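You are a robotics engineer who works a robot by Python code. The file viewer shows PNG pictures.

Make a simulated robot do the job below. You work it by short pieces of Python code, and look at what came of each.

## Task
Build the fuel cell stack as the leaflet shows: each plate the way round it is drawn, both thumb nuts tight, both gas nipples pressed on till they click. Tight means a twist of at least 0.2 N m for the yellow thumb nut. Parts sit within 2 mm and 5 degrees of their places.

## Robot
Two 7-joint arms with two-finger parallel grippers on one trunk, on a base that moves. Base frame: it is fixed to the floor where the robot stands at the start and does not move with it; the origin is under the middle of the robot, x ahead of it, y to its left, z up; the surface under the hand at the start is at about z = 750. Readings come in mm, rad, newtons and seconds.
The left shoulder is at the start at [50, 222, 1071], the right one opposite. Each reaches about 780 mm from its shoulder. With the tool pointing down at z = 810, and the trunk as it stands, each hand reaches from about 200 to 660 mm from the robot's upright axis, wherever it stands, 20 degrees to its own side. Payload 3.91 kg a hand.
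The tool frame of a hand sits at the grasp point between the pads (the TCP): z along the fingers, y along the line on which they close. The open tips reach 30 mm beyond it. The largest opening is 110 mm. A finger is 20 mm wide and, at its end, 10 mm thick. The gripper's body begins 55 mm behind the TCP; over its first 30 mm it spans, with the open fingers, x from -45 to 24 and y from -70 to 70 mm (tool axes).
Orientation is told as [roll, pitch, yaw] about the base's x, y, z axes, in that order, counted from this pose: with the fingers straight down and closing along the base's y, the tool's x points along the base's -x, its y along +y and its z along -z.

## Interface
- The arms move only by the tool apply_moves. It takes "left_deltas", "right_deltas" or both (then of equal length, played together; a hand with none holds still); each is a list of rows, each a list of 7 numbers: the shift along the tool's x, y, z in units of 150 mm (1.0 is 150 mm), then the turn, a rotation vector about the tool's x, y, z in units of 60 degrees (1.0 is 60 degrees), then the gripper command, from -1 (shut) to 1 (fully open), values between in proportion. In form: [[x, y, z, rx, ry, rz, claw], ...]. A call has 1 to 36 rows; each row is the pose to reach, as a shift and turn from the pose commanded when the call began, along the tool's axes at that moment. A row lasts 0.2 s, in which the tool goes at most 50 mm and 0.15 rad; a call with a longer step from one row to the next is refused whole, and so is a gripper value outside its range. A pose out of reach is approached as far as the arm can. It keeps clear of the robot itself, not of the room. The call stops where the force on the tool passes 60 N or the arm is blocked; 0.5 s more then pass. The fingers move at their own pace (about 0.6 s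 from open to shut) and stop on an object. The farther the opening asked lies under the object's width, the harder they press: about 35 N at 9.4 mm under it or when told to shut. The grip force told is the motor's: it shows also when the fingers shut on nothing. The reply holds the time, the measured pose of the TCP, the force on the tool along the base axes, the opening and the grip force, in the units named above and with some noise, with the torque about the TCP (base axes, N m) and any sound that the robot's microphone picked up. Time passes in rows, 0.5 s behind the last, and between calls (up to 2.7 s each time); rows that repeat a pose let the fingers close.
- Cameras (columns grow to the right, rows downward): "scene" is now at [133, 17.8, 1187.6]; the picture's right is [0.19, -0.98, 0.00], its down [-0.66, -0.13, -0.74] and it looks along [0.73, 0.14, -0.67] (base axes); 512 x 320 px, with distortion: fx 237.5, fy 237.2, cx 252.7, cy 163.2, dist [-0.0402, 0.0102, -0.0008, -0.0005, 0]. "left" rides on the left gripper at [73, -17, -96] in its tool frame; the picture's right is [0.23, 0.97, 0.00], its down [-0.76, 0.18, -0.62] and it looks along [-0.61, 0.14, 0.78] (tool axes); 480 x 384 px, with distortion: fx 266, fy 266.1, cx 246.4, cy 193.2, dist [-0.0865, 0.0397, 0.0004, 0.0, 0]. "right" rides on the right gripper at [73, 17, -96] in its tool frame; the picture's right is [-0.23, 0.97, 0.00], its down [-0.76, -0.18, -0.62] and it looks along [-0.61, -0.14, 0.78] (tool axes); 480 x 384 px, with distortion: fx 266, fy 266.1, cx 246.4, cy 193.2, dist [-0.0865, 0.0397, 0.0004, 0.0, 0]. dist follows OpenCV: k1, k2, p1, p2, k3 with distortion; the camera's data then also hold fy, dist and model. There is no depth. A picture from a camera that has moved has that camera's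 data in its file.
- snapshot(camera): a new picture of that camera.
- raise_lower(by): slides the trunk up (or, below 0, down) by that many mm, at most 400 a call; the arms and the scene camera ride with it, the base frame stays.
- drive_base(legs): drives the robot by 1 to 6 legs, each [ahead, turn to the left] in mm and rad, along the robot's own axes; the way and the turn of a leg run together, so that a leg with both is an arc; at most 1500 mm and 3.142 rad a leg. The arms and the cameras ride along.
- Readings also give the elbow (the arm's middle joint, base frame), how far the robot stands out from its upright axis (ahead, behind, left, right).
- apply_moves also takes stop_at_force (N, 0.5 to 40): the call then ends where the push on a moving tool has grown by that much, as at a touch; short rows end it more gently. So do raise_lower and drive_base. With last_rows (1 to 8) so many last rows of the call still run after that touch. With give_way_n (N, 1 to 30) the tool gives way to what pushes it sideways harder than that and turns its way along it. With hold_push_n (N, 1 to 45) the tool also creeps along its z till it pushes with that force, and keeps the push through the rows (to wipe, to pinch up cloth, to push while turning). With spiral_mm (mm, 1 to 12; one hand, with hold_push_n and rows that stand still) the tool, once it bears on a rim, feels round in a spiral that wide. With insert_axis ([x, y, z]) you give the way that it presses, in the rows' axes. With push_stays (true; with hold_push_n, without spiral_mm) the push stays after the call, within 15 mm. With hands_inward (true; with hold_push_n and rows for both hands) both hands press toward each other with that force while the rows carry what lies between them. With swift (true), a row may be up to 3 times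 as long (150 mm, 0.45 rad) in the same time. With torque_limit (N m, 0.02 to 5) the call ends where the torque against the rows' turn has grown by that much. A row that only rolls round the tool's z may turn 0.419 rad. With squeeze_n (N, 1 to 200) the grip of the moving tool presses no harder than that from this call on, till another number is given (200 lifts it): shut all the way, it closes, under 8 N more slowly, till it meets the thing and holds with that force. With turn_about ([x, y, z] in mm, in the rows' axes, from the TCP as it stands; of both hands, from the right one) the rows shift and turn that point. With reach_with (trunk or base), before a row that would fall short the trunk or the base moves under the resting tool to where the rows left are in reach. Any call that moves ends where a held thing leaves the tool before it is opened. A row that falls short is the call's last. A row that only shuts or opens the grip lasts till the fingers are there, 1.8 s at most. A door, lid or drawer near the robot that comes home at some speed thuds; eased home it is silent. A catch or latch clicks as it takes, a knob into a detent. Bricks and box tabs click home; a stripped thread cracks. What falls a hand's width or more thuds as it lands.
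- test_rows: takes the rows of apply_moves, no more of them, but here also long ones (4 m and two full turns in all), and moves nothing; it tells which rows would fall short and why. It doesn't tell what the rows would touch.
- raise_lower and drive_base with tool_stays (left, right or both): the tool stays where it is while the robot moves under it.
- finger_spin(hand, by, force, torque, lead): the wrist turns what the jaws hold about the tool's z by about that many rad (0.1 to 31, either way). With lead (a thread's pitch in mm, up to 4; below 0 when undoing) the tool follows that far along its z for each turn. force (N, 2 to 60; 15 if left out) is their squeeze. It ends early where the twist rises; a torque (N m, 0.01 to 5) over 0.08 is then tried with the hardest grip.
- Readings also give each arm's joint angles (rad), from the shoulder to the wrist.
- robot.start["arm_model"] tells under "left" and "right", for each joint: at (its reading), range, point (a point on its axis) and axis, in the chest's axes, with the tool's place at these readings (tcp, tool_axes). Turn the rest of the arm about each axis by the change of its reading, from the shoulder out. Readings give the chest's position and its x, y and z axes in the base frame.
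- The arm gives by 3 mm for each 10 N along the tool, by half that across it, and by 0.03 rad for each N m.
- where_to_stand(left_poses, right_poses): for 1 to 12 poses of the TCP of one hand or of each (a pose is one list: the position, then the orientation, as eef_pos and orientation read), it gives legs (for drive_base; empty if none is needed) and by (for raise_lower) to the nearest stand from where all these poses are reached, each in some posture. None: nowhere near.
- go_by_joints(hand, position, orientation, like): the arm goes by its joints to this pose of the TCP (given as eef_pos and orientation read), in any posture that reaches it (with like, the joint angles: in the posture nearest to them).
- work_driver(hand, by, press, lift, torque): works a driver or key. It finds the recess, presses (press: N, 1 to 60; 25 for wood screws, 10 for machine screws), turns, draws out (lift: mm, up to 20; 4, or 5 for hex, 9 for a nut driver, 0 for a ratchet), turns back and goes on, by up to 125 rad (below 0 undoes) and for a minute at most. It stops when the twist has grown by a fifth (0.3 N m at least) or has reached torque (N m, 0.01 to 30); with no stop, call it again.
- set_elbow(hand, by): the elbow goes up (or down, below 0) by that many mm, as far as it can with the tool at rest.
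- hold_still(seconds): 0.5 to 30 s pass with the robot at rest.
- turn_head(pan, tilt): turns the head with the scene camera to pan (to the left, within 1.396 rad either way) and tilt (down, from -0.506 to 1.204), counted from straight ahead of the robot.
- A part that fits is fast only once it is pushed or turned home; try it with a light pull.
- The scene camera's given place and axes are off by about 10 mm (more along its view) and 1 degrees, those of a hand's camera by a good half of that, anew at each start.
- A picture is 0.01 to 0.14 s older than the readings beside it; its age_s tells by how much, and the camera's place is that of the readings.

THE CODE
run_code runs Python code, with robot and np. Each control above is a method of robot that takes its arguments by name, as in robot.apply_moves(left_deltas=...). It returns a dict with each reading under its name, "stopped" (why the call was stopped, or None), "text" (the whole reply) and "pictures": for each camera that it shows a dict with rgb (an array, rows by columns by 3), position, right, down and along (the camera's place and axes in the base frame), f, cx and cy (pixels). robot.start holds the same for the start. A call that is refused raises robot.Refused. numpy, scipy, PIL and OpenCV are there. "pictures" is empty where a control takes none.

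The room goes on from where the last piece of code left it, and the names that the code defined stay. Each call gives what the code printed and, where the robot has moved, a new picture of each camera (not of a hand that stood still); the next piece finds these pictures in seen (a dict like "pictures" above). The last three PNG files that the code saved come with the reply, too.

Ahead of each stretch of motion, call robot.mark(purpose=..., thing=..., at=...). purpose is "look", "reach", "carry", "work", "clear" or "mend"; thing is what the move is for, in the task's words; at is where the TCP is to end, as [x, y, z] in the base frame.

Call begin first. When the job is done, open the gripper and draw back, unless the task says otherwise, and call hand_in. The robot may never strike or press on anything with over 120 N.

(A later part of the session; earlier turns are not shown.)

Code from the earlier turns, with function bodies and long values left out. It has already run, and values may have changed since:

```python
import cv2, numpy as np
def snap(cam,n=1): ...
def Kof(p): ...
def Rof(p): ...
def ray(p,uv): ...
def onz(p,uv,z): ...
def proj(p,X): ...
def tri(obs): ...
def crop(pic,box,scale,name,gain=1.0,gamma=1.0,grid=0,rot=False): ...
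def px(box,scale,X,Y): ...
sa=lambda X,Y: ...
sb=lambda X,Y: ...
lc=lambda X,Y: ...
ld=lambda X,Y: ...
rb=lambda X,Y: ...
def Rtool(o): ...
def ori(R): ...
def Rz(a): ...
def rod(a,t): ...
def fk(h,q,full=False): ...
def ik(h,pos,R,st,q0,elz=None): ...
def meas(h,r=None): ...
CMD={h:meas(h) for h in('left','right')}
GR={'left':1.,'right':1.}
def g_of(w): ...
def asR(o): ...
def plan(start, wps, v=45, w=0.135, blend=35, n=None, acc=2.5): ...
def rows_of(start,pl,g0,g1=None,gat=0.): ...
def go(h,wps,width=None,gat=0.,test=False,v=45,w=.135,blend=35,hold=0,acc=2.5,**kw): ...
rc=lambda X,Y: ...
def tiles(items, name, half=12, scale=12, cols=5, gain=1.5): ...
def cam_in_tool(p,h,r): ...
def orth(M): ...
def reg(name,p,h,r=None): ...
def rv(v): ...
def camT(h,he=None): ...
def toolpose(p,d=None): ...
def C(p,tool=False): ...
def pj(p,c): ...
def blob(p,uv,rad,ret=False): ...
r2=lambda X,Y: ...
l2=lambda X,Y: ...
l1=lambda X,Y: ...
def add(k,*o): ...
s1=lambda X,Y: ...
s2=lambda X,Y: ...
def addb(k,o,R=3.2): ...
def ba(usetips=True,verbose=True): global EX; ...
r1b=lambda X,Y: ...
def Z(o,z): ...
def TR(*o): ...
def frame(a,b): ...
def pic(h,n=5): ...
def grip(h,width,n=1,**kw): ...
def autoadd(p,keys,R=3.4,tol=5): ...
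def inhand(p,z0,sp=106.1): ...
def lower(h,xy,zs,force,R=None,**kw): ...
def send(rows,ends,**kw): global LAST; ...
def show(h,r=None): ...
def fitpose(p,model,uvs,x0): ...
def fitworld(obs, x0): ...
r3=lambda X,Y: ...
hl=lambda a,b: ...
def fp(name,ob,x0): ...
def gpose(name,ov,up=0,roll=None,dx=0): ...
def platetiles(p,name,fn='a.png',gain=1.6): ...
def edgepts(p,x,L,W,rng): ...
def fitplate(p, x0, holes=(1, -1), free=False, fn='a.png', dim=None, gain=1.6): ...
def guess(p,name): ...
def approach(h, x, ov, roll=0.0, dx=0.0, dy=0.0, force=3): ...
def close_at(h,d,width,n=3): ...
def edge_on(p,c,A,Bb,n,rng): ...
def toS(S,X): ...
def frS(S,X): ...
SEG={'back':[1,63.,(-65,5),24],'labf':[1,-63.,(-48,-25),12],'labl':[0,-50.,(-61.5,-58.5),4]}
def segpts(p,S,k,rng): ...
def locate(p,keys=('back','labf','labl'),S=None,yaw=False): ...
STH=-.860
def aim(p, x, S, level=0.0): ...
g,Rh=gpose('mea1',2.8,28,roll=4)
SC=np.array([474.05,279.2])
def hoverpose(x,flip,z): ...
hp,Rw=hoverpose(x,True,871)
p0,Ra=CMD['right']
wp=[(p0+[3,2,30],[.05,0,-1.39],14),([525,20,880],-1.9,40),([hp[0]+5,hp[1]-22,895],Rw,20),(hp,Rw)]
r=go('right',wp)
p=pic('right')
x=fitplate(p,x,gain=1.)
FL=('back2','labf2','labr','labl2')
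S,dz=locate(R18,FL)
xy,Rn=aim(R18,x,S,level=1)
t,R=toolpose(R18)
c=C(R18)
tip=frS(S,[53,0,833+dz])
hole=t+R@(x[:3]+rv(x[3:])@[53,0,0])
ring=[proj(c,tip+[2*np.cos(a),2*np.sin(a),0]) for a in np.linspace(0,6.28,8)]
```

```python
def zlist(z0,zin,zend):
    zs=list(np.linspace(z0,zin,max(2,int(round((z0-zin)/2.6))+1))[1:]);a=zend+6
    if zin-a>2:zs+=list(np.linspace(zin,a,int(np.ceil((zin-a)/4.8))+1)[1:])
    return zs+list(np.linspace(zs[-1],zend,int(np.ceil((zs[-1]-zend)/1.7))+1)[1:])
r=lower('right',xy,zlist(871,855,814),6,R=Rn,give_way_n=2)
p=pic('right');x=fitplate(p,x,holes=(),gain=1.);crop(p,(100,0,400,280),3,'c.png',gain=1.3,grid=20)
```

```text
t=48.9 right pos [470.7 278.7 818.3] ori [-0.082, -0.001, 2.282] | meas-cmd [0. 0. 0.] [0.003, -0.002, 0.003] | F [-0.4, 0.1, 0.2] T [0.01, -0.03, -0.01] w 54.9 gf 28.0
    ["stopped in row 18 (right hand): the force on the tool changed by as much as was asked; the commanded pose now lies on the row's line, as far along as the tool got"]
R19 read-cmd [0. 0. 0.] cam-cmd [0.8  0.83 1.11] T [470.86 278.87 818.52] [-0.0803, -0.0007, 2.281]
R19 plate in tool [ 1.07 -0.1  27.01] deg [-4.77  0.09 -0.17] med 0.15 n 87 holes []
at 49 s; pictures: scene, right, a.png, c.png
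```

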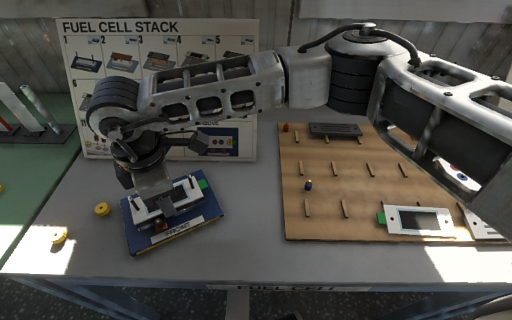

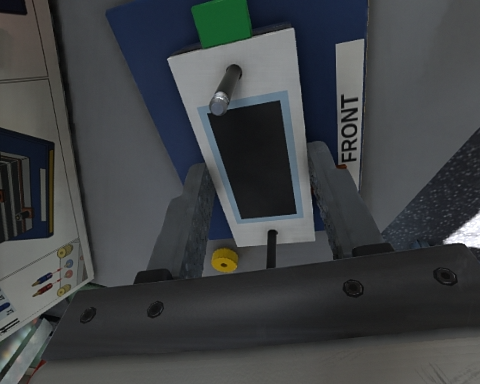

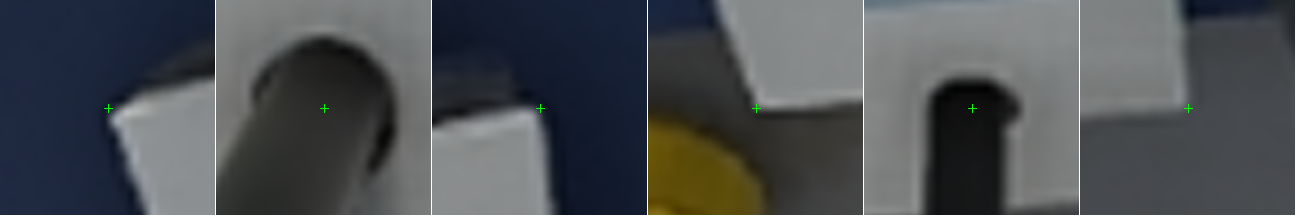

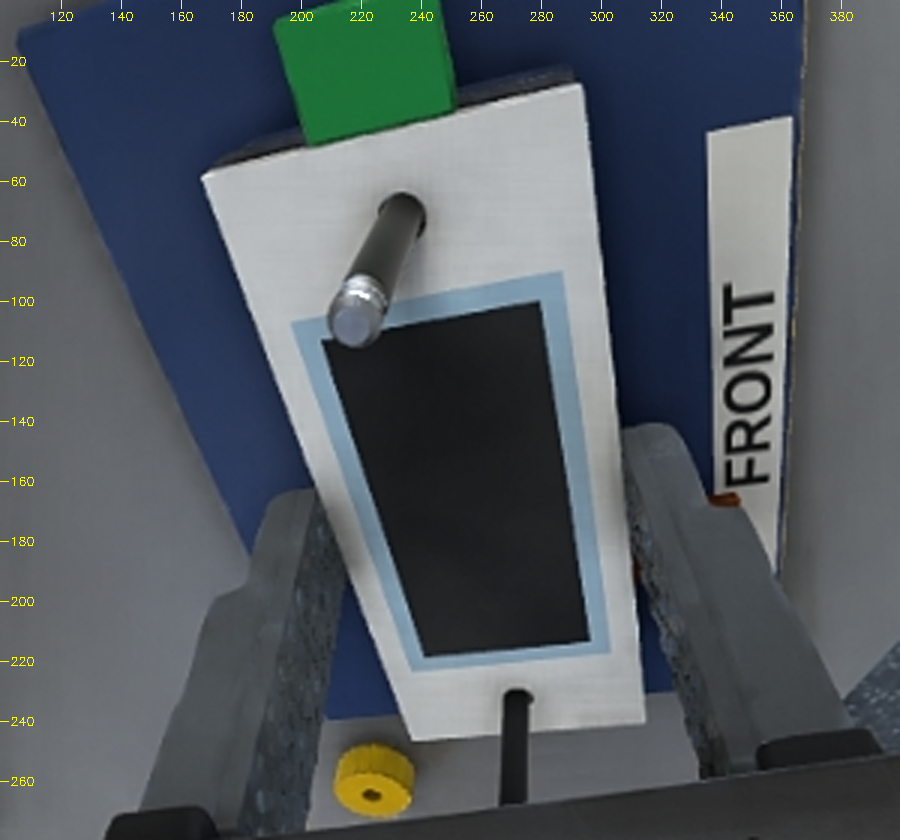

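```python
robot.mark(purpose='clear',thing='first membrane plate',at=[471,279,890])
r=grip('right',66)
CMD['right']=meas('right')
p=pic('right');x=fitplate(p,x+[0,0,2,0,0,0],holes=(),gain=1.,fn=None);t,R=toolpose(p);print('placed',t+R@x[:3],np.degrees(ori(R@rv(x[3:]))))
g,Rg=gpose('fp2',3.5,28);g0,_=gpose('fp2',3.5)
robot.mark(purpose='reach',thing='second flow plate',at=list(g0))
p0=CMD['right'][0]
wp=[([p0[0],p0[1],895],STH-np.pi+.1,22),([630,50,890],-2.3,60),(g-Rg[:,2]*35+[-15,8,0],Rg,25),(g,Rg)]
go('right',wp+[(g0,Rg)],test=True)
r=go('right',wp);print(r['right_joint angles'],r['chest position'])
p=pic('right');x=fitplate(p,guess(p,'fp2'),dim=[129.5,55.4]);crop(p,(60,0,440,280),3,'b.png',gain=1.5,grid=20)
t,R=toolpose(p);print(t+R@x[:3],np.degrees(ori(R@rv(x[3:]))))
```

```text
t=49.4 right pos [470.8 278.6 818.1] ori [-0.081, -0.001, 2.282] | meas-cmd [ 0.1 -0.1 -0.2] [0.003, -0.001, 0.003] | F [-0.5, 0.2, -0.6] T [0.03, 0.02, -0.01] w 65.7 gf 0.1
R20 read-cmd [0. 0. 0.] cam-cmd [0.77 0.78 1.18] T [470.95 278.76 818.34] [-0.0801, -0.0008, 2.2815]
R20 plate in tool [ 0.97  0.07 29.59] deg [-4.82 -0.   -0.18] med 0.13 n 87 holes [] 
placed [473.31 279.54 788.83] [  0.23  -0.05 130.9 ]
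25 every row is in reach
t=54.7 right pos [800.2 -40.  823.7] ori [-0.233, -0.004, -1.405] | meas-cmd [0.61 0.37 1.83] [-0.005, 0.004, 0.002] | F [-1.0, -0.1, 0.2] T [-0.03, 0.04, 0.0] w 65.7 gf 0.2
[1.431, 0.665, -1.513, 0.787, -1.529, 1.684, -1.112] [153.8, 17.2, 1071.1]
R21 read-cmd [0.61 0.37 1.83] cam-cmd [0.67 0.45 1.72] T [799.94 -40.15 822.86] [-0.2315, -0.0029, -1.4059]
R21 plate in tool [ 0.22 -3.09 55.23] deg [-0.81 -0.28  0.27] med 0.12 n 88 holes [-0.19  0.03 -0.17  0.01] 
[784.46 -42.66 769.81] [-12.45  -0.5  -80.75]
at 55 s; pictures: scene, right, a.png, b.png
```

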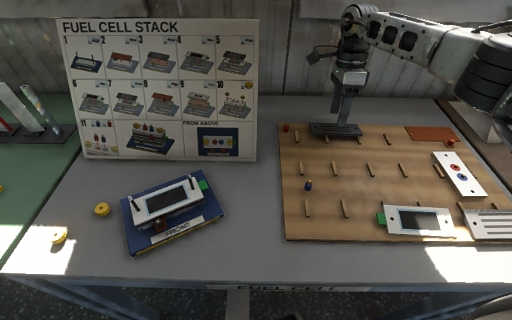

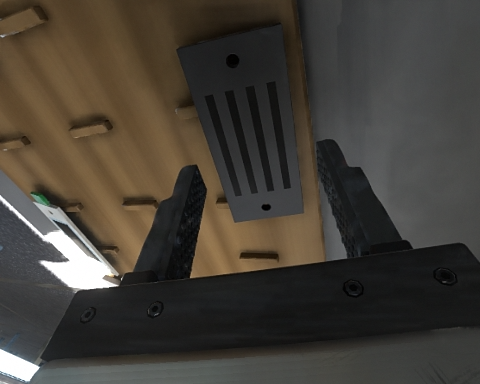

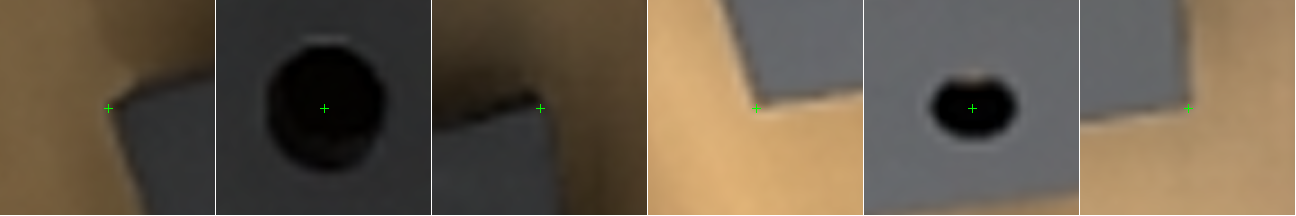

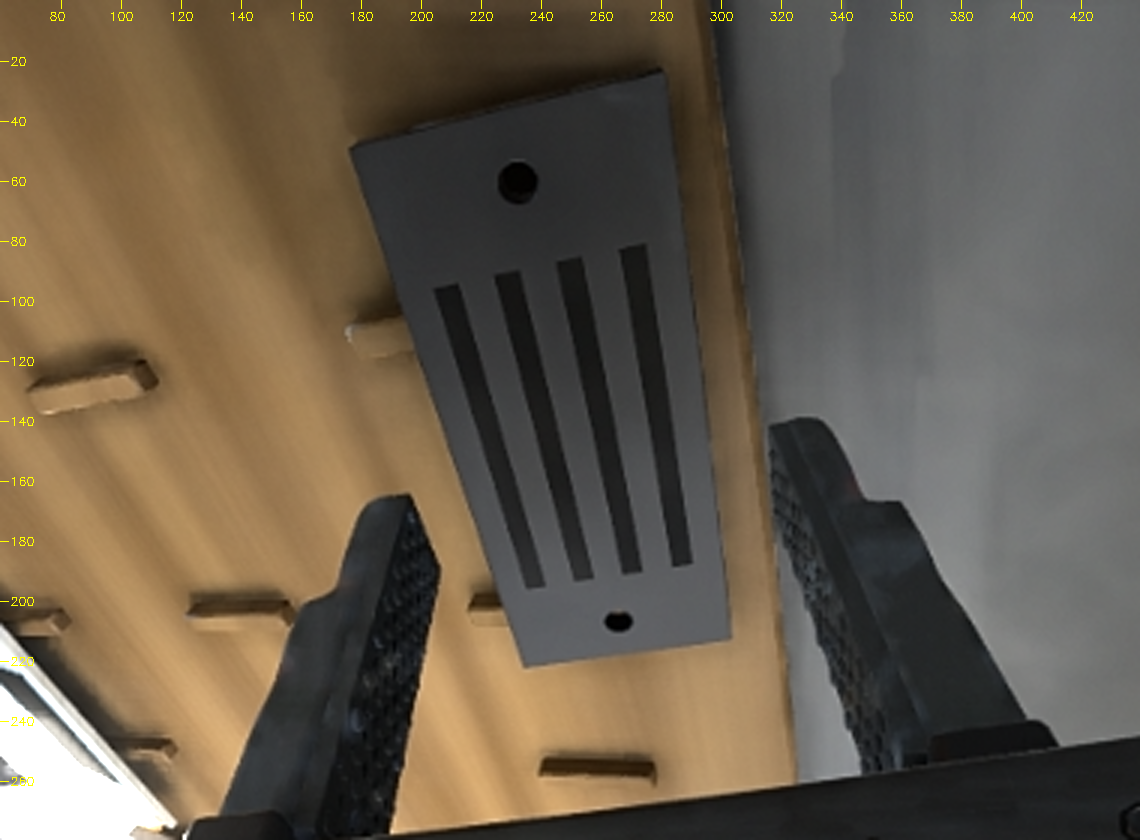

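```python
FD=[129.5,55.4]
r=approach('right',x,3.2,roll=-.4,force=2.5)
p=pic('right');x=fitplate(p,[0,0,27,0,0,0],dim=FD,fn=None)
assert abs(x[2]-27)<1.3 and abs(x[1])<3
r=close_at('right',[0,.7*x[1],0],46,2)
p=pic('right');x=fitplate(p,x*[1,0,1,1,1,1],dim=FD,fn='b.png')
assert 53<r['right_width']<57 and np.abs(np.degrees(x[3:])).max()<3
SC=np.array([473.8,279.3])
hp,Rw=hoverpose(x*[1,1,1,.5,0,1],False,873)
robot.mark(purpose='carry',thing='second flow plate',at=[hp[0],hp[1],823])
p0,Ra=CMD['right']
wp=[(p0+[0,0,30],Ra,15),([660,30,890],-1.25,45),([hp[0]+15,hp[1]-22,897],Rw,22),(hp,Rw)]
r=go('right',wp)
p=pic('right');x=fitplate(p,x,dim=FD);crop(p,(100,0,400,280),3,'c.png',gain=1.5,grid=20)
S,dz=locate(p);xy,Rn=aim(p,x,S,level=.5)
```

```text
t=56.6 right pos [790.  -41.6 796.2] ori [-0.223, -0.004, -1.415] | meas-cmd [-0.05  0.15  1.27] [-0.004, 0.001, -0.004] | F [-0.1, -0.6, 1.4] T [-0.01, -0.04, -0.02] w 65.7 gf 0.0
R22 read-cmd [-0.05  0.15  1.27] cam-cmd [0.99 0.28 0.76] T [790.23 -41.64 795.52] [-0.2226, -0.0035, -1.4147]
R22 plate in tool [-0.15  0.2  26.03] deg [-0.09 -0.34 -0.2 ] med 0.18 n 87 holes [-0.19  0.09 -0.34  0.13] 
t=57.3 right pos [790.  -41.5 796.4] ori [-0.222, -0.004, -1.414] | meas-cmd [-0.19  0.23  1.51] [-0.004, 0.0, -0.003] | F [0.2, 0.1, 0.5] T [-0.01, 0.01, 0.04] w 55.5 gf 32.2
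R23 read-cmd [-0.19  0.23  1.51] cam-cmd [0.91 0.41 0.91] T [790.3  -41.56 795.6 ] [-0.222, -0.0038, -1.4143]
R23 plate in tool [-0.19  0.03 25.64] deg [ 0.34  0.   -0.25] med 0.17 n 87 holes [-0.06  0.02 -0.06  0.19] 
t=60.5 right pos [475.1 281.5 875.8] ori [-0.006, -0.004, -0.869] | meas-cmd [1.5  2.12 2.8 ] [-0.009, 0.004, -0.005] | F [0.3, 0.0, -0.7] T [0.02, -0.02, -0.01] w 55.5 gf 32.3
R24 read-cmd [1.5  2.12 2.8 ] cam-cmd [1.29 1.1  1.19] T [474.38 280.34 874.22] [-0.0037, -0.0027, -0.868]
R24 plate in tool [ 0.79  0.08 25.12] deg [ 0.12 -0.32 -0.39] med 0.24 n 87 holes [-0.81 -0.02  0.03 -0.02] 
R24 stack [474.3  279.23] -0.8595 dz 0.2 {'back': 23, 'labf': 12, 'labl': 4} med 0.11
shift [ 0.4  -1.84] turn [0.0073, -0.0001, 0.0011]
at 61 s; pictures: scene, right, b.png, a.png, c.png
```

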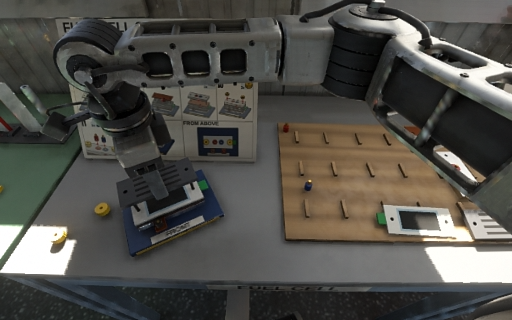

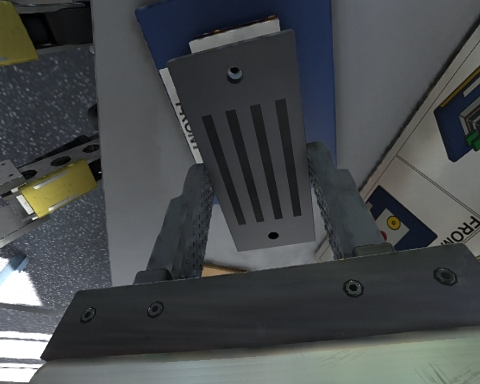

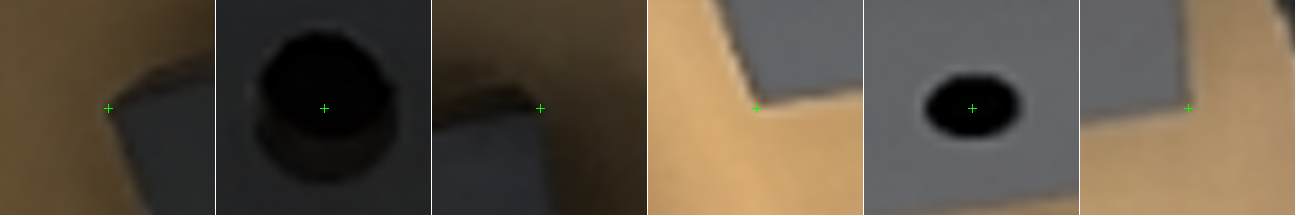

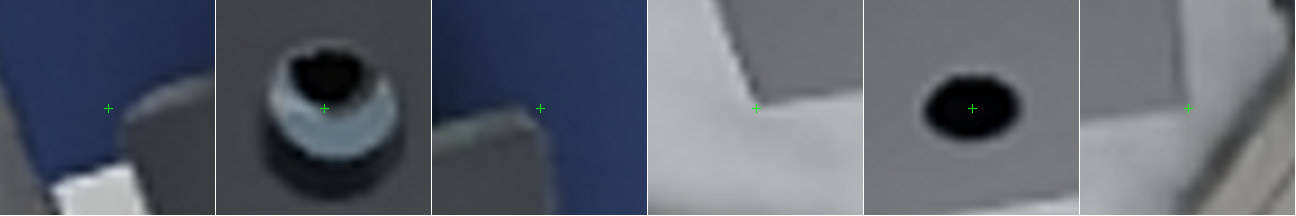

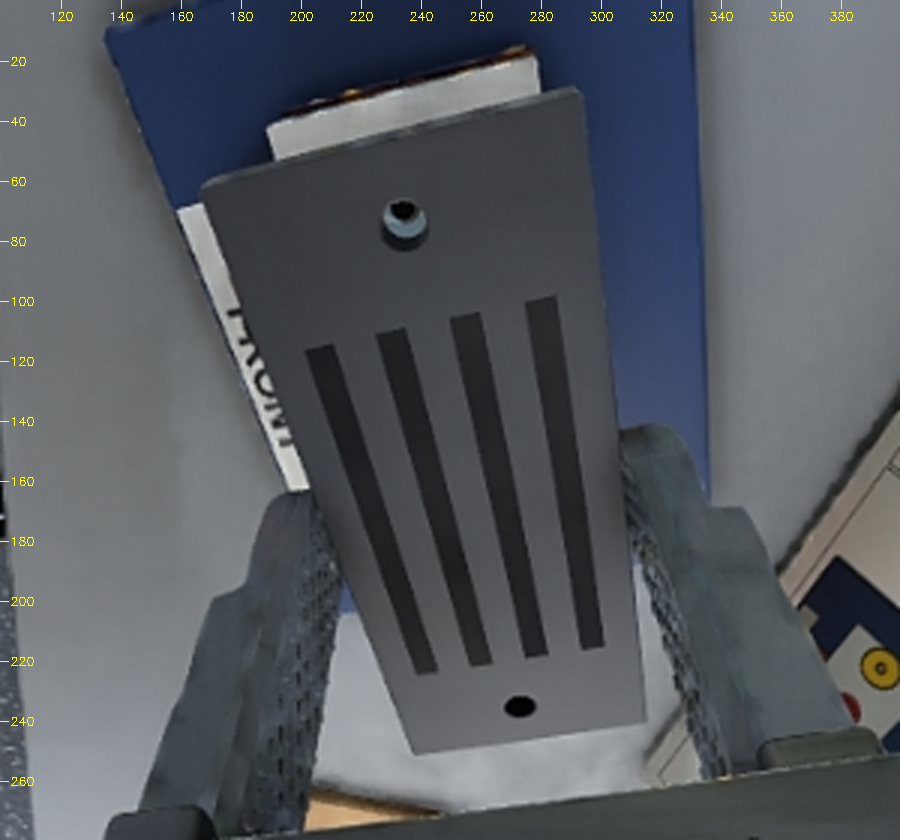

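```python
x=R23['x']+[-.1,0,0,0,0,0];xy,Rn=aim(R24,x,S,level=.3)
r=lower('right',xy,zlist(873,856,817.5),6,R=Rn,give_way_n=2)
assert r['right_eef_pos'][2]<825
robot.mark(purpose='clear',thing='second flow plate',at=[474,279,890])
r=grip('right',65);CMD['right']=meas('right')
p=pic('right');x=fitplate(p,x,holes=(),dim=FD,fn=None);t,R=toolpose(p);print('placed',t+R@x[:3],np.degrees(ori(R@rv(x[3:]))))
crop(p,(100,0,400,280),3,'c.png',gain=1.5,grid=20)
g0,Rg=gpose('mea2',2.8,0,roll=9);g,Rh=gpose('mea2',2.8,28,roll=7)
p0=CMD['right'][0]
wp=[([p0[0],p0[1],895],STH,22),([535,-40,885],-1.25,80),([g[0],g[1]+25,860],Rh,30),(g,Rh)]
go('right',wp+[(g0,Rg)],test=True)
```

```text
shift [-0.33 -0.94] turn [0.0057, -0.0025, 0.0036]
t=62.7 right pos [474.3 278.3 858.1] ori [0.007, 0.002, -0.86] | meas-cmd [0. 0. 0.] [-0.002, 0.001, 0.001] | F [0.6, -0.3, -1.5] T [0.0, -0.02, 0.02] w 55.5 gf 32.9
    ["stopped in row 9 (right hand): the force on the tool changed by as much as was asked; the commanded pose now lies on the row's line, as far along as the tool got"]
Traceback (most recent call last):
  File "code46", line 4, in <module>
    assert r['right_eef_pos'][2]<825
           ^^^^^^^^^^^^^^^^^^^^^^^^^
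AssertionError
at 63 s; pictures: scene, right
```

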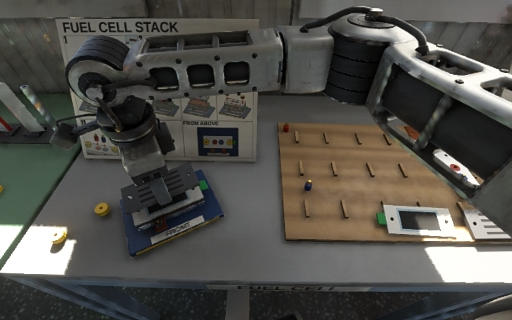

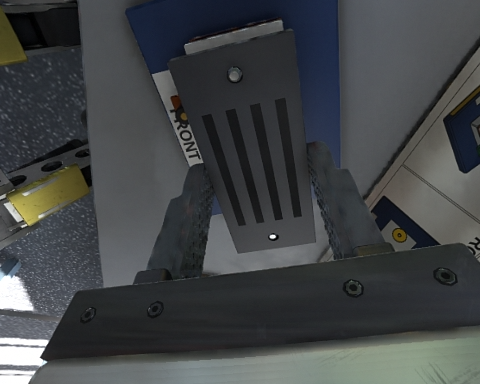

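```python
p=pic('right');x2=fitplate(p,x,holes=(),dim=FD);S,dz=locate(p);aim(p,x,S,level=.3)
ct=C(p,True)
tiles([(p,proj(ct,x[:3]+[53,-.2,0]),'near'),(p,proj(ct,x[:3]+[-53,.2,0]),'far')],'b.png',half=14,scale=22,cols=2,gain=1.7)
```

```text
R25 read-cmd [0. 0. 0.] cam-cmd [-1.45  1.08 -0.83] T [474.01 278.52 857.93] [0.0071, 0.0026, -0.8606]
R25 plate in tool [ 0.98  0.12 24.86] deg [ 0.14 -1.58 -0.35] med 0.14 n 86 holes [] 
R25 stack [473.82 278.74] -0.8596 dz 0.09 {'back': 23, 'labf': 12, 'labl': 4} med 0.09
shift [-0.44  0.39] turn [-0.0054, 0.0024, -0.0037]
at 63 s; pictures: a.png, b.png
```

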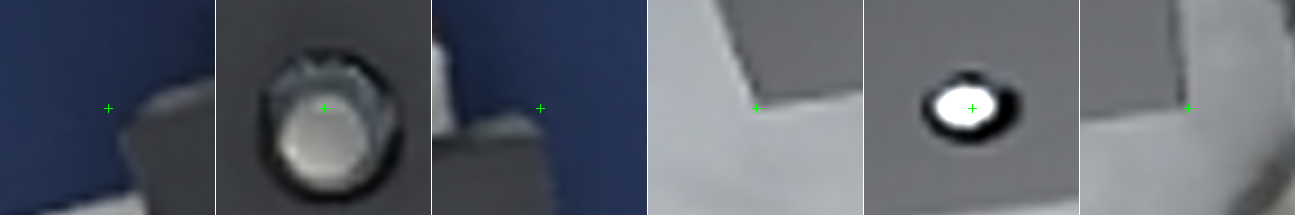

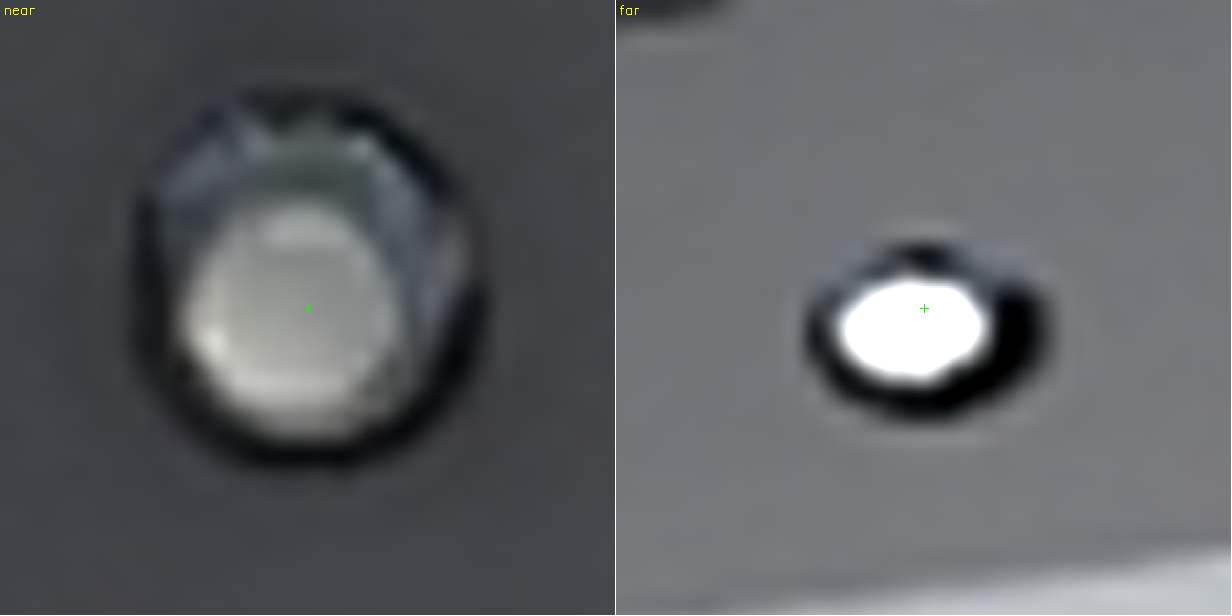

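```python
def trim_lower(d,pitch,dyaw,cz,zs,force=6,h='right'):
    p0,Ra=CMD[h];cc=np.array([0,0,cz]);cw=p0+Ra@cc+Ra@np.array(d);Rn=Rz(dyaw)@Ra@rv([0,np.radians(pitch),0]);q=cw-Rn@cc
    return lower(h,q[:2],zs,force,R=Rn,give_way_n=2)
r=trim_lower([.25,-.35,0],1.3,-.002,29,[858.1,857.3,856,854,851.5]+zlist(851.5,846,819))
assert r['right_eef_pos'][2]<825
robot.mark(purpose='clear',thing='second flow plate',at=[474,279,890])
r=grip('right',65);CMD['right']=meas('right')
p=pic('right');x=fitplate(p,x,holes=(),dim=FD,fn=None);t,R=toolpose(p);print('placed',t+R@x[:3],np.degrees(ori(R@rv(x[3:]))))
crop(p,(100,0,400,280),3,'c.png',gain=1.5,grid=20)
g0,Rg=gpose('mea2',2.8,0,roll=9);g,Rh=gpose('mea2',2.8,28,roll=7)
p0=CMD['right'][0]
wp=[([p0[0],p0[1],895],STH,22),([535,-40,885],-1.25,80),([g[0],g[1]+25,860],Rh,30),(g,Rh)]
go('right',wp+[(g0,Rg)],test=True)
```

```text
t=64.2 right pos [474.6 277.8 858.2] ori [0.01, 0.014, -0.859] | meas-cmd [0. 0. 0.] [-0.008, -0.009, 0.004] | F [0.4, 0.3, 0.5] T [-0.05, -0.01, 0.02] w 55.5 gf 33.7
    ["stopped in row 5 (right hand): the force on the tool changed by as much as was asked; the commanded pose now lies on the row's line, as far along as the tool got"]
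Traceback (most recent call last):
  File "code48", line 6, in <module>
    assert r['right_eef_pos'][2]<825
           ^^^^^^^^^^^^^^^^^^^^^^^^^
AssertionError
at 64 s; pictures: scene
```

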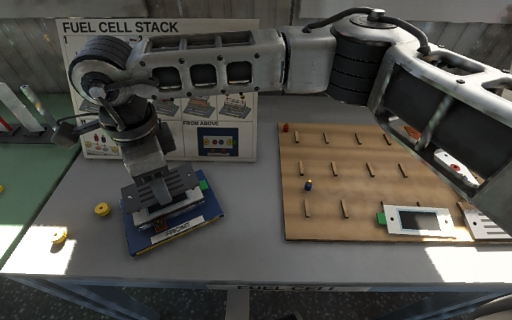

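```python
p=pic('right');x2=fitplate(p,x,holes=(),dim=FD,fn=None);S,dz=locate(p);aim(p,x,S,level=.3)
ct=C(p,True)
tiles([(p,proj(ct,x[:3]+[53,-.2,0]),'near'),(p,proj(ct,x[:3]+[-53,.2,0]),'far')],'b.png',half=14,scale=22,cols=2,gain=1.7)
tiles([(R9,(225,95),'R9'),(R7,(225,110),'R7'),(R20,(220,98),'R20')],'a.png',half=24,scale=10,cols=3,gain=1.7)
print(r['text'])
```

```text
R26 read-cmd [0. 0. 0.] cam-cmd [-0.44  1.59 -0.76] T [474.51 278.12 858.05] [0.0093, 0.0163, -0.8598]
R26 plate in tool [ 0.86  0.09 24.91] deg [ 0.17 -1.68 -0.34] med 0.18 n 86 holes [] 
R26 stack [473.93 279.03] -0.8594 dz 0.13 {'back': 23, 'labf': 12, 'labl': 4} med 0.09
shift [-0.83  1.08] turn [-0.0172, -0.0049, -0.0045]
time: 64.2
left_eef_pos: [289.8, 521.3, 980.9]
left_orientation: [0.0, 0.0, 0.301]
left_ft_force: [-0.5, 0.7, 0.0]
left_torque: [0.01, 0.01, 0.03]
left_width: 110.0
left_gripper_force: 0.0
left_joint angles: [1.843, 1.395, -1.532, 1.951, 1.733, -1.838, 0.379]
left_elbow: [9.5, 518.8, 1093.2]
right_eef_pos: [474.6, 277.8, 858.2]
right_orientation: [0.01, 0.014, -0.859]
right_ft_force: [0.4, 0.3, 0.5]
right_torque: [-0.05, -0.01, 0.02]
right_width: 55.5
right_gripper_force: 33.7
right_joint angles: [1.503, 0.028, -1.566, 1.464, -1.642, 1.55, -0.346]
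right_elbow: [560.3, -0.2, 1049.2]
right joints allow a turn about the tool's z of: [3.316, -2.618]
trunk travel left (down, up): [-313.0, 169.0]
robot x, y, heading: [157.0, 16.1, 0.505]
stands out: [467.0, 293.0, 573.0, 293.0]
chest position: [153.7, 17.2, 1071.3]
chest axes: [[0.8764, 0.4815, 0.0], [-0.4815, 0.8764, 0.0], [0.0, 0.0, 1.0]]
head pan, tilt: [-0.272, 0.852]
stopped in row 5 (right hand): the force on the tool changed by as much as was asked; the commanded pose now lies on the row's line, as far along as the tool got
at 64 s; pictures: b.png, a.png
```

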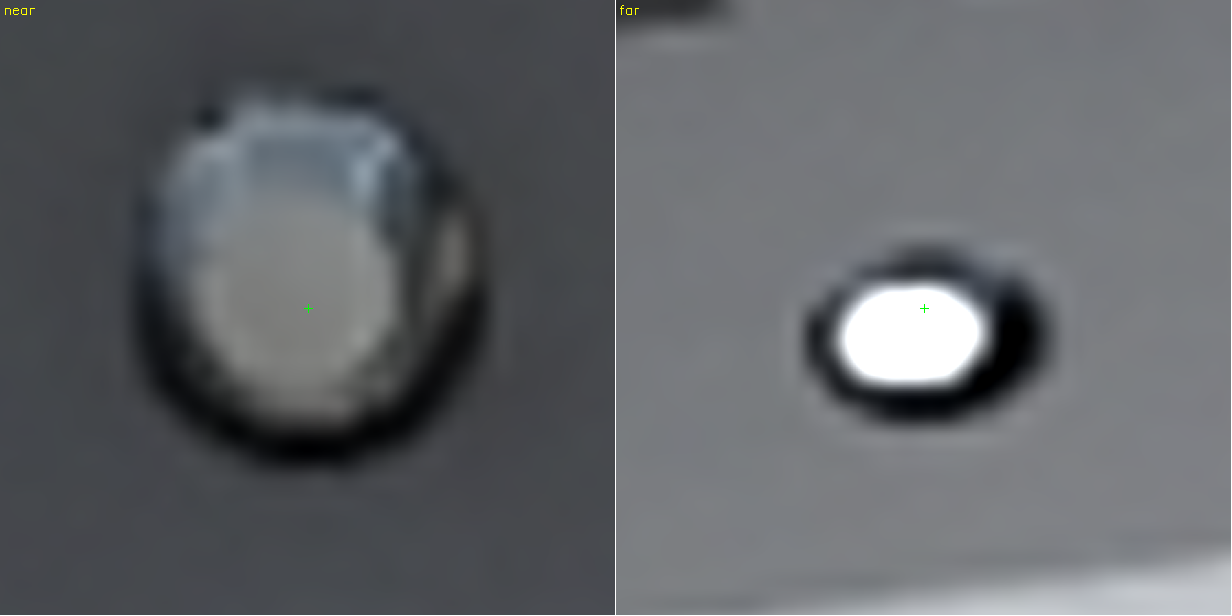

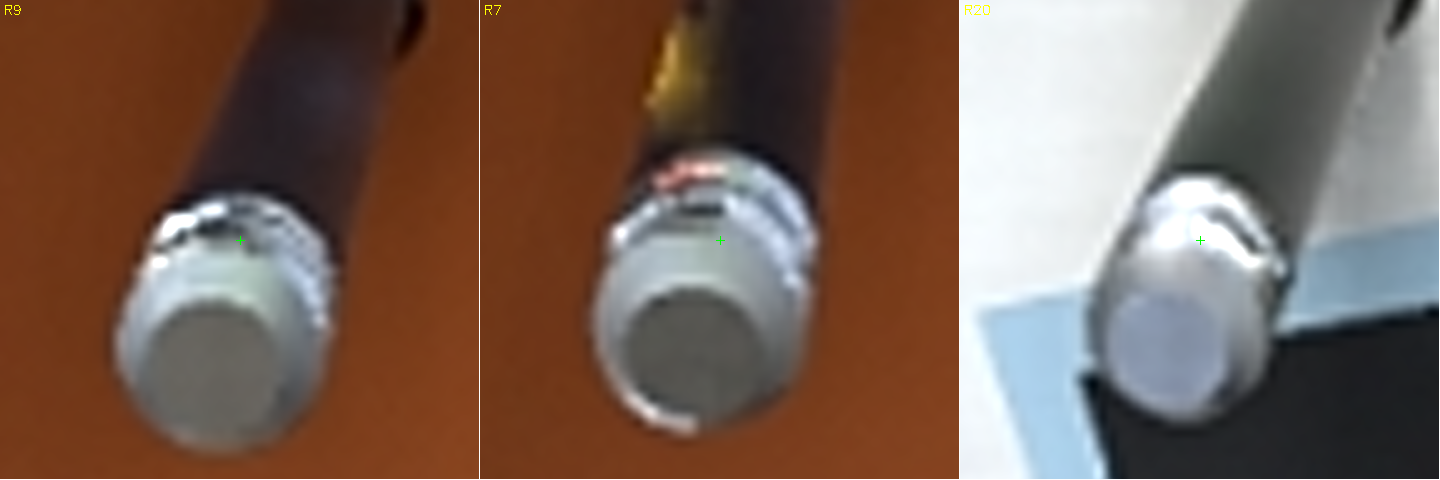

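```python
robot.mark(purpose='carry',thing='second flow plate',at=[474,279,823])
def nudge(h,d,rot=(0,0,0),**kw):
    p0,Ra=CMD[h];e=(p0+Ra@d,Ra@rv(rot))
    return send({h:[[*(np.array(d)/150),*(np.array(rot)/(np.pi/3)),GR[h]]]},{h:e},**kw)
r=nudge('right',[.6,-.5,-.5])
p=pic('right');S,dz=locate(p);aim(p,x,S,level=.3)
ct=C(p,True)
tiles([(p,proj(ct,x[:3]+[53,-.2,0]),'near'),(p,proj(ct,x[:3]+[-53,.2,0]),'far')],'b.png',half=14,scale=22,cols=2,gain=1.7)
```

```text
t=64.6 right pos [474.  278.1 858.2] ori [0.01, 0.014, -0.861] | meas-cmd [ 0.16  0.18 -0.51] [-0.008, -0.009, 0.002] | F [0.2, 0.6, -0.4] T [-0.01, -0.01, -0.04] w 55.5 gf 32.5
R27 read-cmd [ 0.16  0.18 -0.51] cam-cmd [ 0.11  1.79 -0.32] T [473.92 278.34 858.47] [0.0096, 0.0165, -0.8614]
R27 stack [474.1  279.47] -0.8595 dz 0.13 {'back': 23, 'labf': 12, 'labl': 4} med 0.11
shift [-0.07  1.3 ] turn [-0.0176, -0.0048, -0.0029]
at 65 s; pictures: scene, b.png
```

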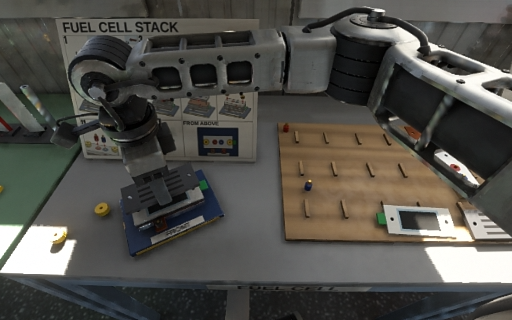

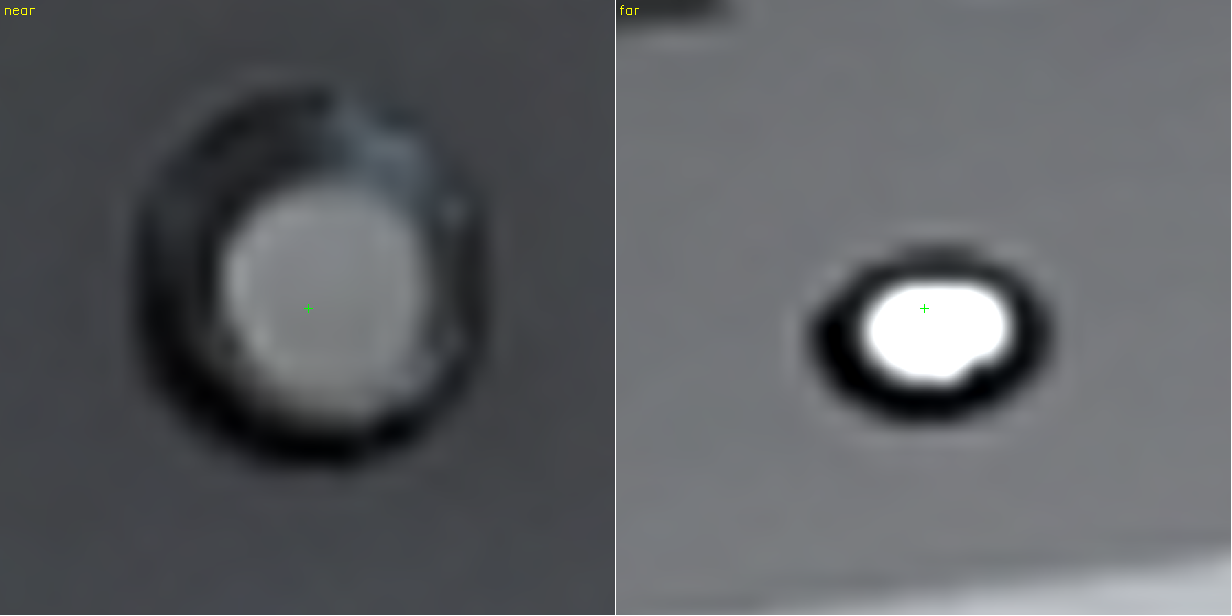

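```python
z=CMD['right'][0][2]
r=trim_lower([0,.15,0],0,0,29,[z-1,z-2.2,z-3.7,z-5.7,z-8.5]+zlist(z-8.5,845,819.5),force=7)
assert r['right_eef_pos'][2]<825
robot.mark(purpose='clear',thing='second flow plate',at=[474,279,890])
r=grip('right',65);CMD['right']=meas('right')
p=pic('right');x=fitplate(p,x2,holes=(),dim=FD,fn=None);t,R=toolpose(p);print('placed',t+R@x[:3],np.degrees(ori(R@rv(x[3:]))))
crop(p,(100,0,400,280),3,'c.png',gain=1.5,grid=20)
g0,Rg=gpose('mea2',2.8,0,roll=9);g,Rh=gpose('mea2',2.8,28,roll=7)
p0=CMD['right'][0]
wp=[([p0[0],p0[1],895],STH,22),([535,-40,885],-1.25,80),([g[0],g[1]+25,860],Rh,30),(g,Rh)]
go('right',wp+[(g0,Rg)],test=True)
```

```text
t=68.6 right pos [473.9 278.8 823.1] ori [0.004, 0.024, -0.861] | meas-cmd [0. 0. 0.] [-0.004, 0.003, 0.002] | F [0.4, -0.6, 0.7] T [-0.06, 0.02, -0.01] w 55.5 gf 33.0
    ["stopped in row 16 (right hand): the force on the tool changed by as much as was asked; the commanded pose now lies on the row's line, as far along as the tool got"]
t=69.1 right pos [473.9 278.8 823.1] ori [0.004, 0.024, -0.861] | meas-cmd [0. 0. 0.] [-0.004, 0.003, 0.002] | F [0.3, 1.2, -0.3] T [0.0, 0.0, -0.01] w 65.3 gf 0.2
R28 read-cmd [0. 0. 0.] cam-cmd [-0.06  0.55  0.11] T [473.89 278.91 823.12] [0.0039, 0.0246, -0.861]
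R28 plate in tool [ 0.76  0.15 25.01] deg [ 0.09 -1.49 -0.38] med 0.22 n 87 holes [] 
placed [473.18 280.11 798.14] [  0.13  -0.09 -48.96]
16 every row is in reach
at 69 s; pictures: scene, right, c.png
```

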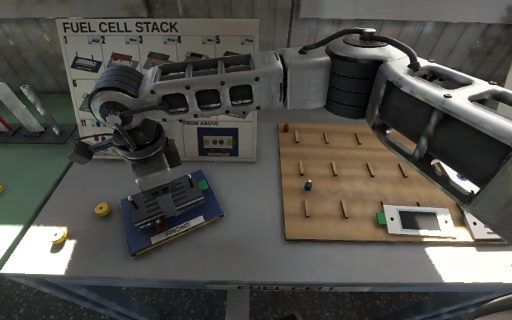

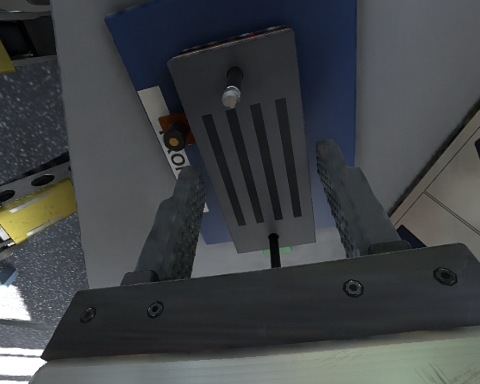

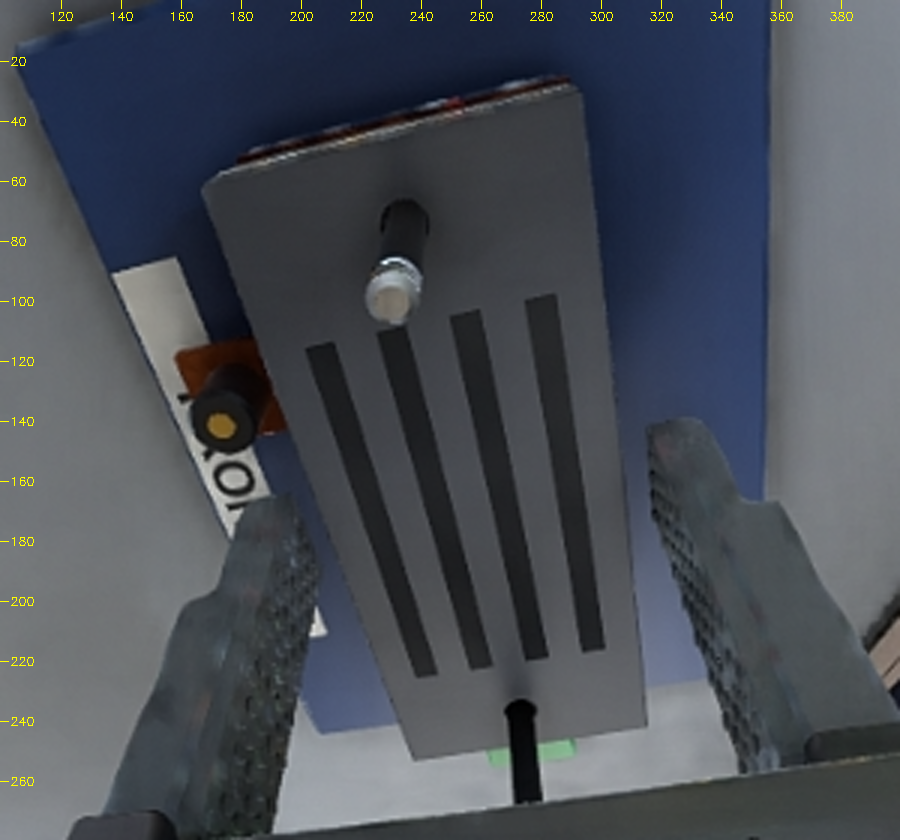

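```python
robot.mark(purpose='reach',thing='second membrane plate',at=list(g0))
r=go('right',wp);print(r['right_joint angles'],r['chest position'])
p=pic('right');x=fitplate(p,guess(p,'mea2'),gain=.9);crop(p,(60,0,440,280),3,'b.png',gain=1.,gamma=1.5,grid=20)
t,R=toolpose(p);print(t+R@x[:3],np.degrees(ori(R@rv(x[3:]))))
```

```text
t=72.8 right pos [ 543.  -204.8  821.4] ori [0.119, 0.001, -1.408] | meas-cmd [0.24 0.16 0.72] [0.0, 0.003, 0.005] | F [0.4, 0.1, 0.7] T [0.01, 0.0, -0.01] w 65.3 gf 0.1
[1.347, 1.913, -1.686, 2.466, -1.883, 1.237, -0.623] [153.6, 16.9, 1071.1]
R29 read-cmd [0.24 0.16 0.72] cam-cmd [ 1.49  2.2  -1.66] T [ 543.14 -204.46  820.6 ] [0.1206, 0.0005, -1.4095]
R29 plate in tool [ 0.23 -2.13 53.5 ] deg [-4.64  0.22  0.28] med 0.1 n 83 holes [-0.07  0.1  -0.69  0.8 ] 
[ 547.38 -203.51  767.23] [ 11.55   0.3  -81.  ]
at 73 s; pictures: scene, right, a.png, b.png
```

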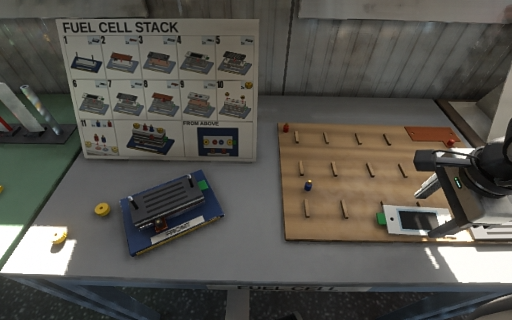

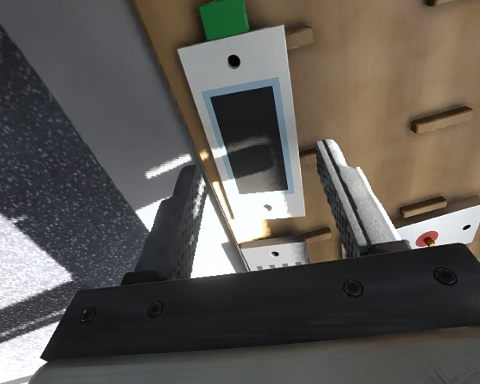

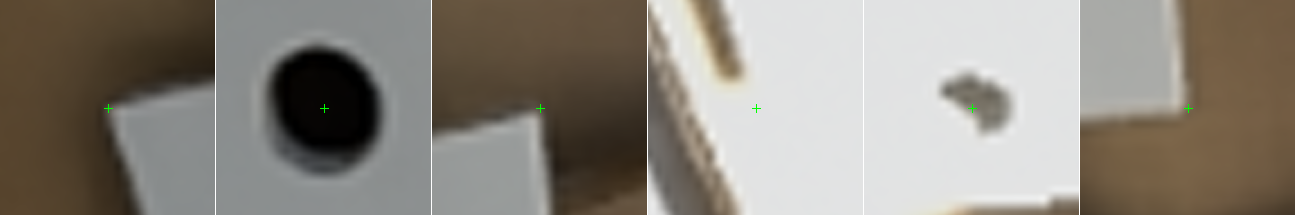

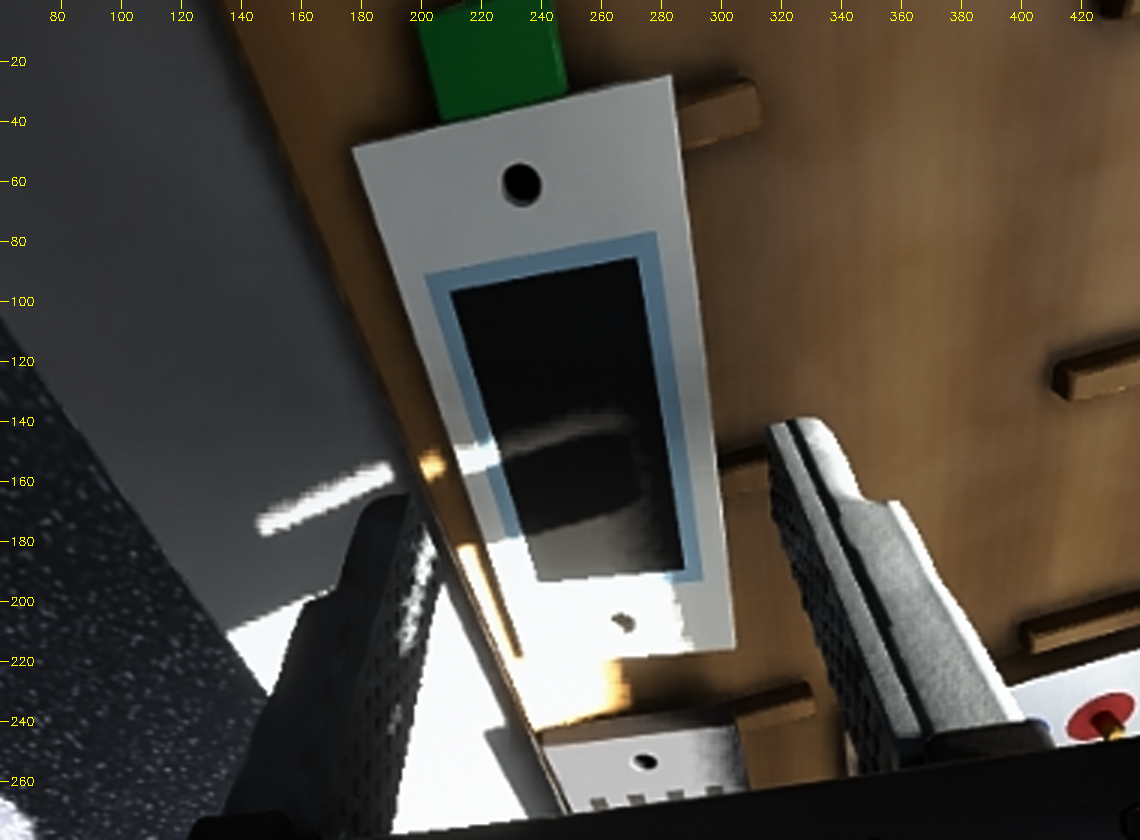

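```python
r=approach('right',x,4.2,roll=-3,force=2.5);print(r['right_joint angles'])
p=pic('right');x=fitplate(p,[0,0,27,-.06,0,0],gain=.9,holes=(1,))
assert abs(x[2]-27)<1 and abs(x[1])<2.5
r=close_at('right',[0,.6*x[1],.8 if r['right_ft_force'][2]<1.5 else .2],47,2)
p=pic('right');x=fitplate(p,x*[1,0,1,1,1,1],gain=.9,holes=(1,),fn='b.png')
```

```text
t=75.0 right pos [ 544.  -205.3  793.6] ori [0.149, 0.003, -1.414] | meas-cmd [ 0.85 -0.65  0.11] [0.003, 0.002, 0.003] | F [-0.3, -0.4, 0.3] T [0.0, -0.01, 0.0] w 65.3 gf 0.1
    ["stopped in row 8 (right hand): the force on the tool changed by as much as was asked; the commanded pose now lies on the row's line, as far along as the tool got"]
[1.295, 1.887, -1.77, 2.449, -2.016, 1.127, -0.562]
R30 read-cmd [ 0.85 -0.65  0.11] cam-cmd [ 0.96  1.   -0.9 ] T [ 543.64 -204.68  793.35] [0.1492, 0.0031, -1.4149]
R30 plate in tool [ 0.7   0.02 27.21] deg [-3.5   0.17 -0.09] med 0.11 n 83 holes [-0.04  0.31] 
t=75.8 right pos [ 543.8 -205.3  793.5] ori [0.151, 0.003, -1.414] | meas-cmd [ 0.51 -0.67  0.8 ] [0.003, 0.0, 0.003] | F [-0.1, -0.3, 2.5] T [0.02, -0.02, 0.01] w 55.0 gf 27.6
R31 read-cmd [ 0.51 -0.67  0.8 ] cam-cmd [ 0.63  0.92 -0.12] T [ 543.59 -204.68  792.95] [0.1509, 0.0032, -1.4149]
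R31 plate in tool [ 0.64  0.02 27.07] deg [-3.21  0.18 -0.09] med 0.09 n 82 holes [-0.05  0.52]
at 76 s; pictures: scene, right, a.png, b.png
```

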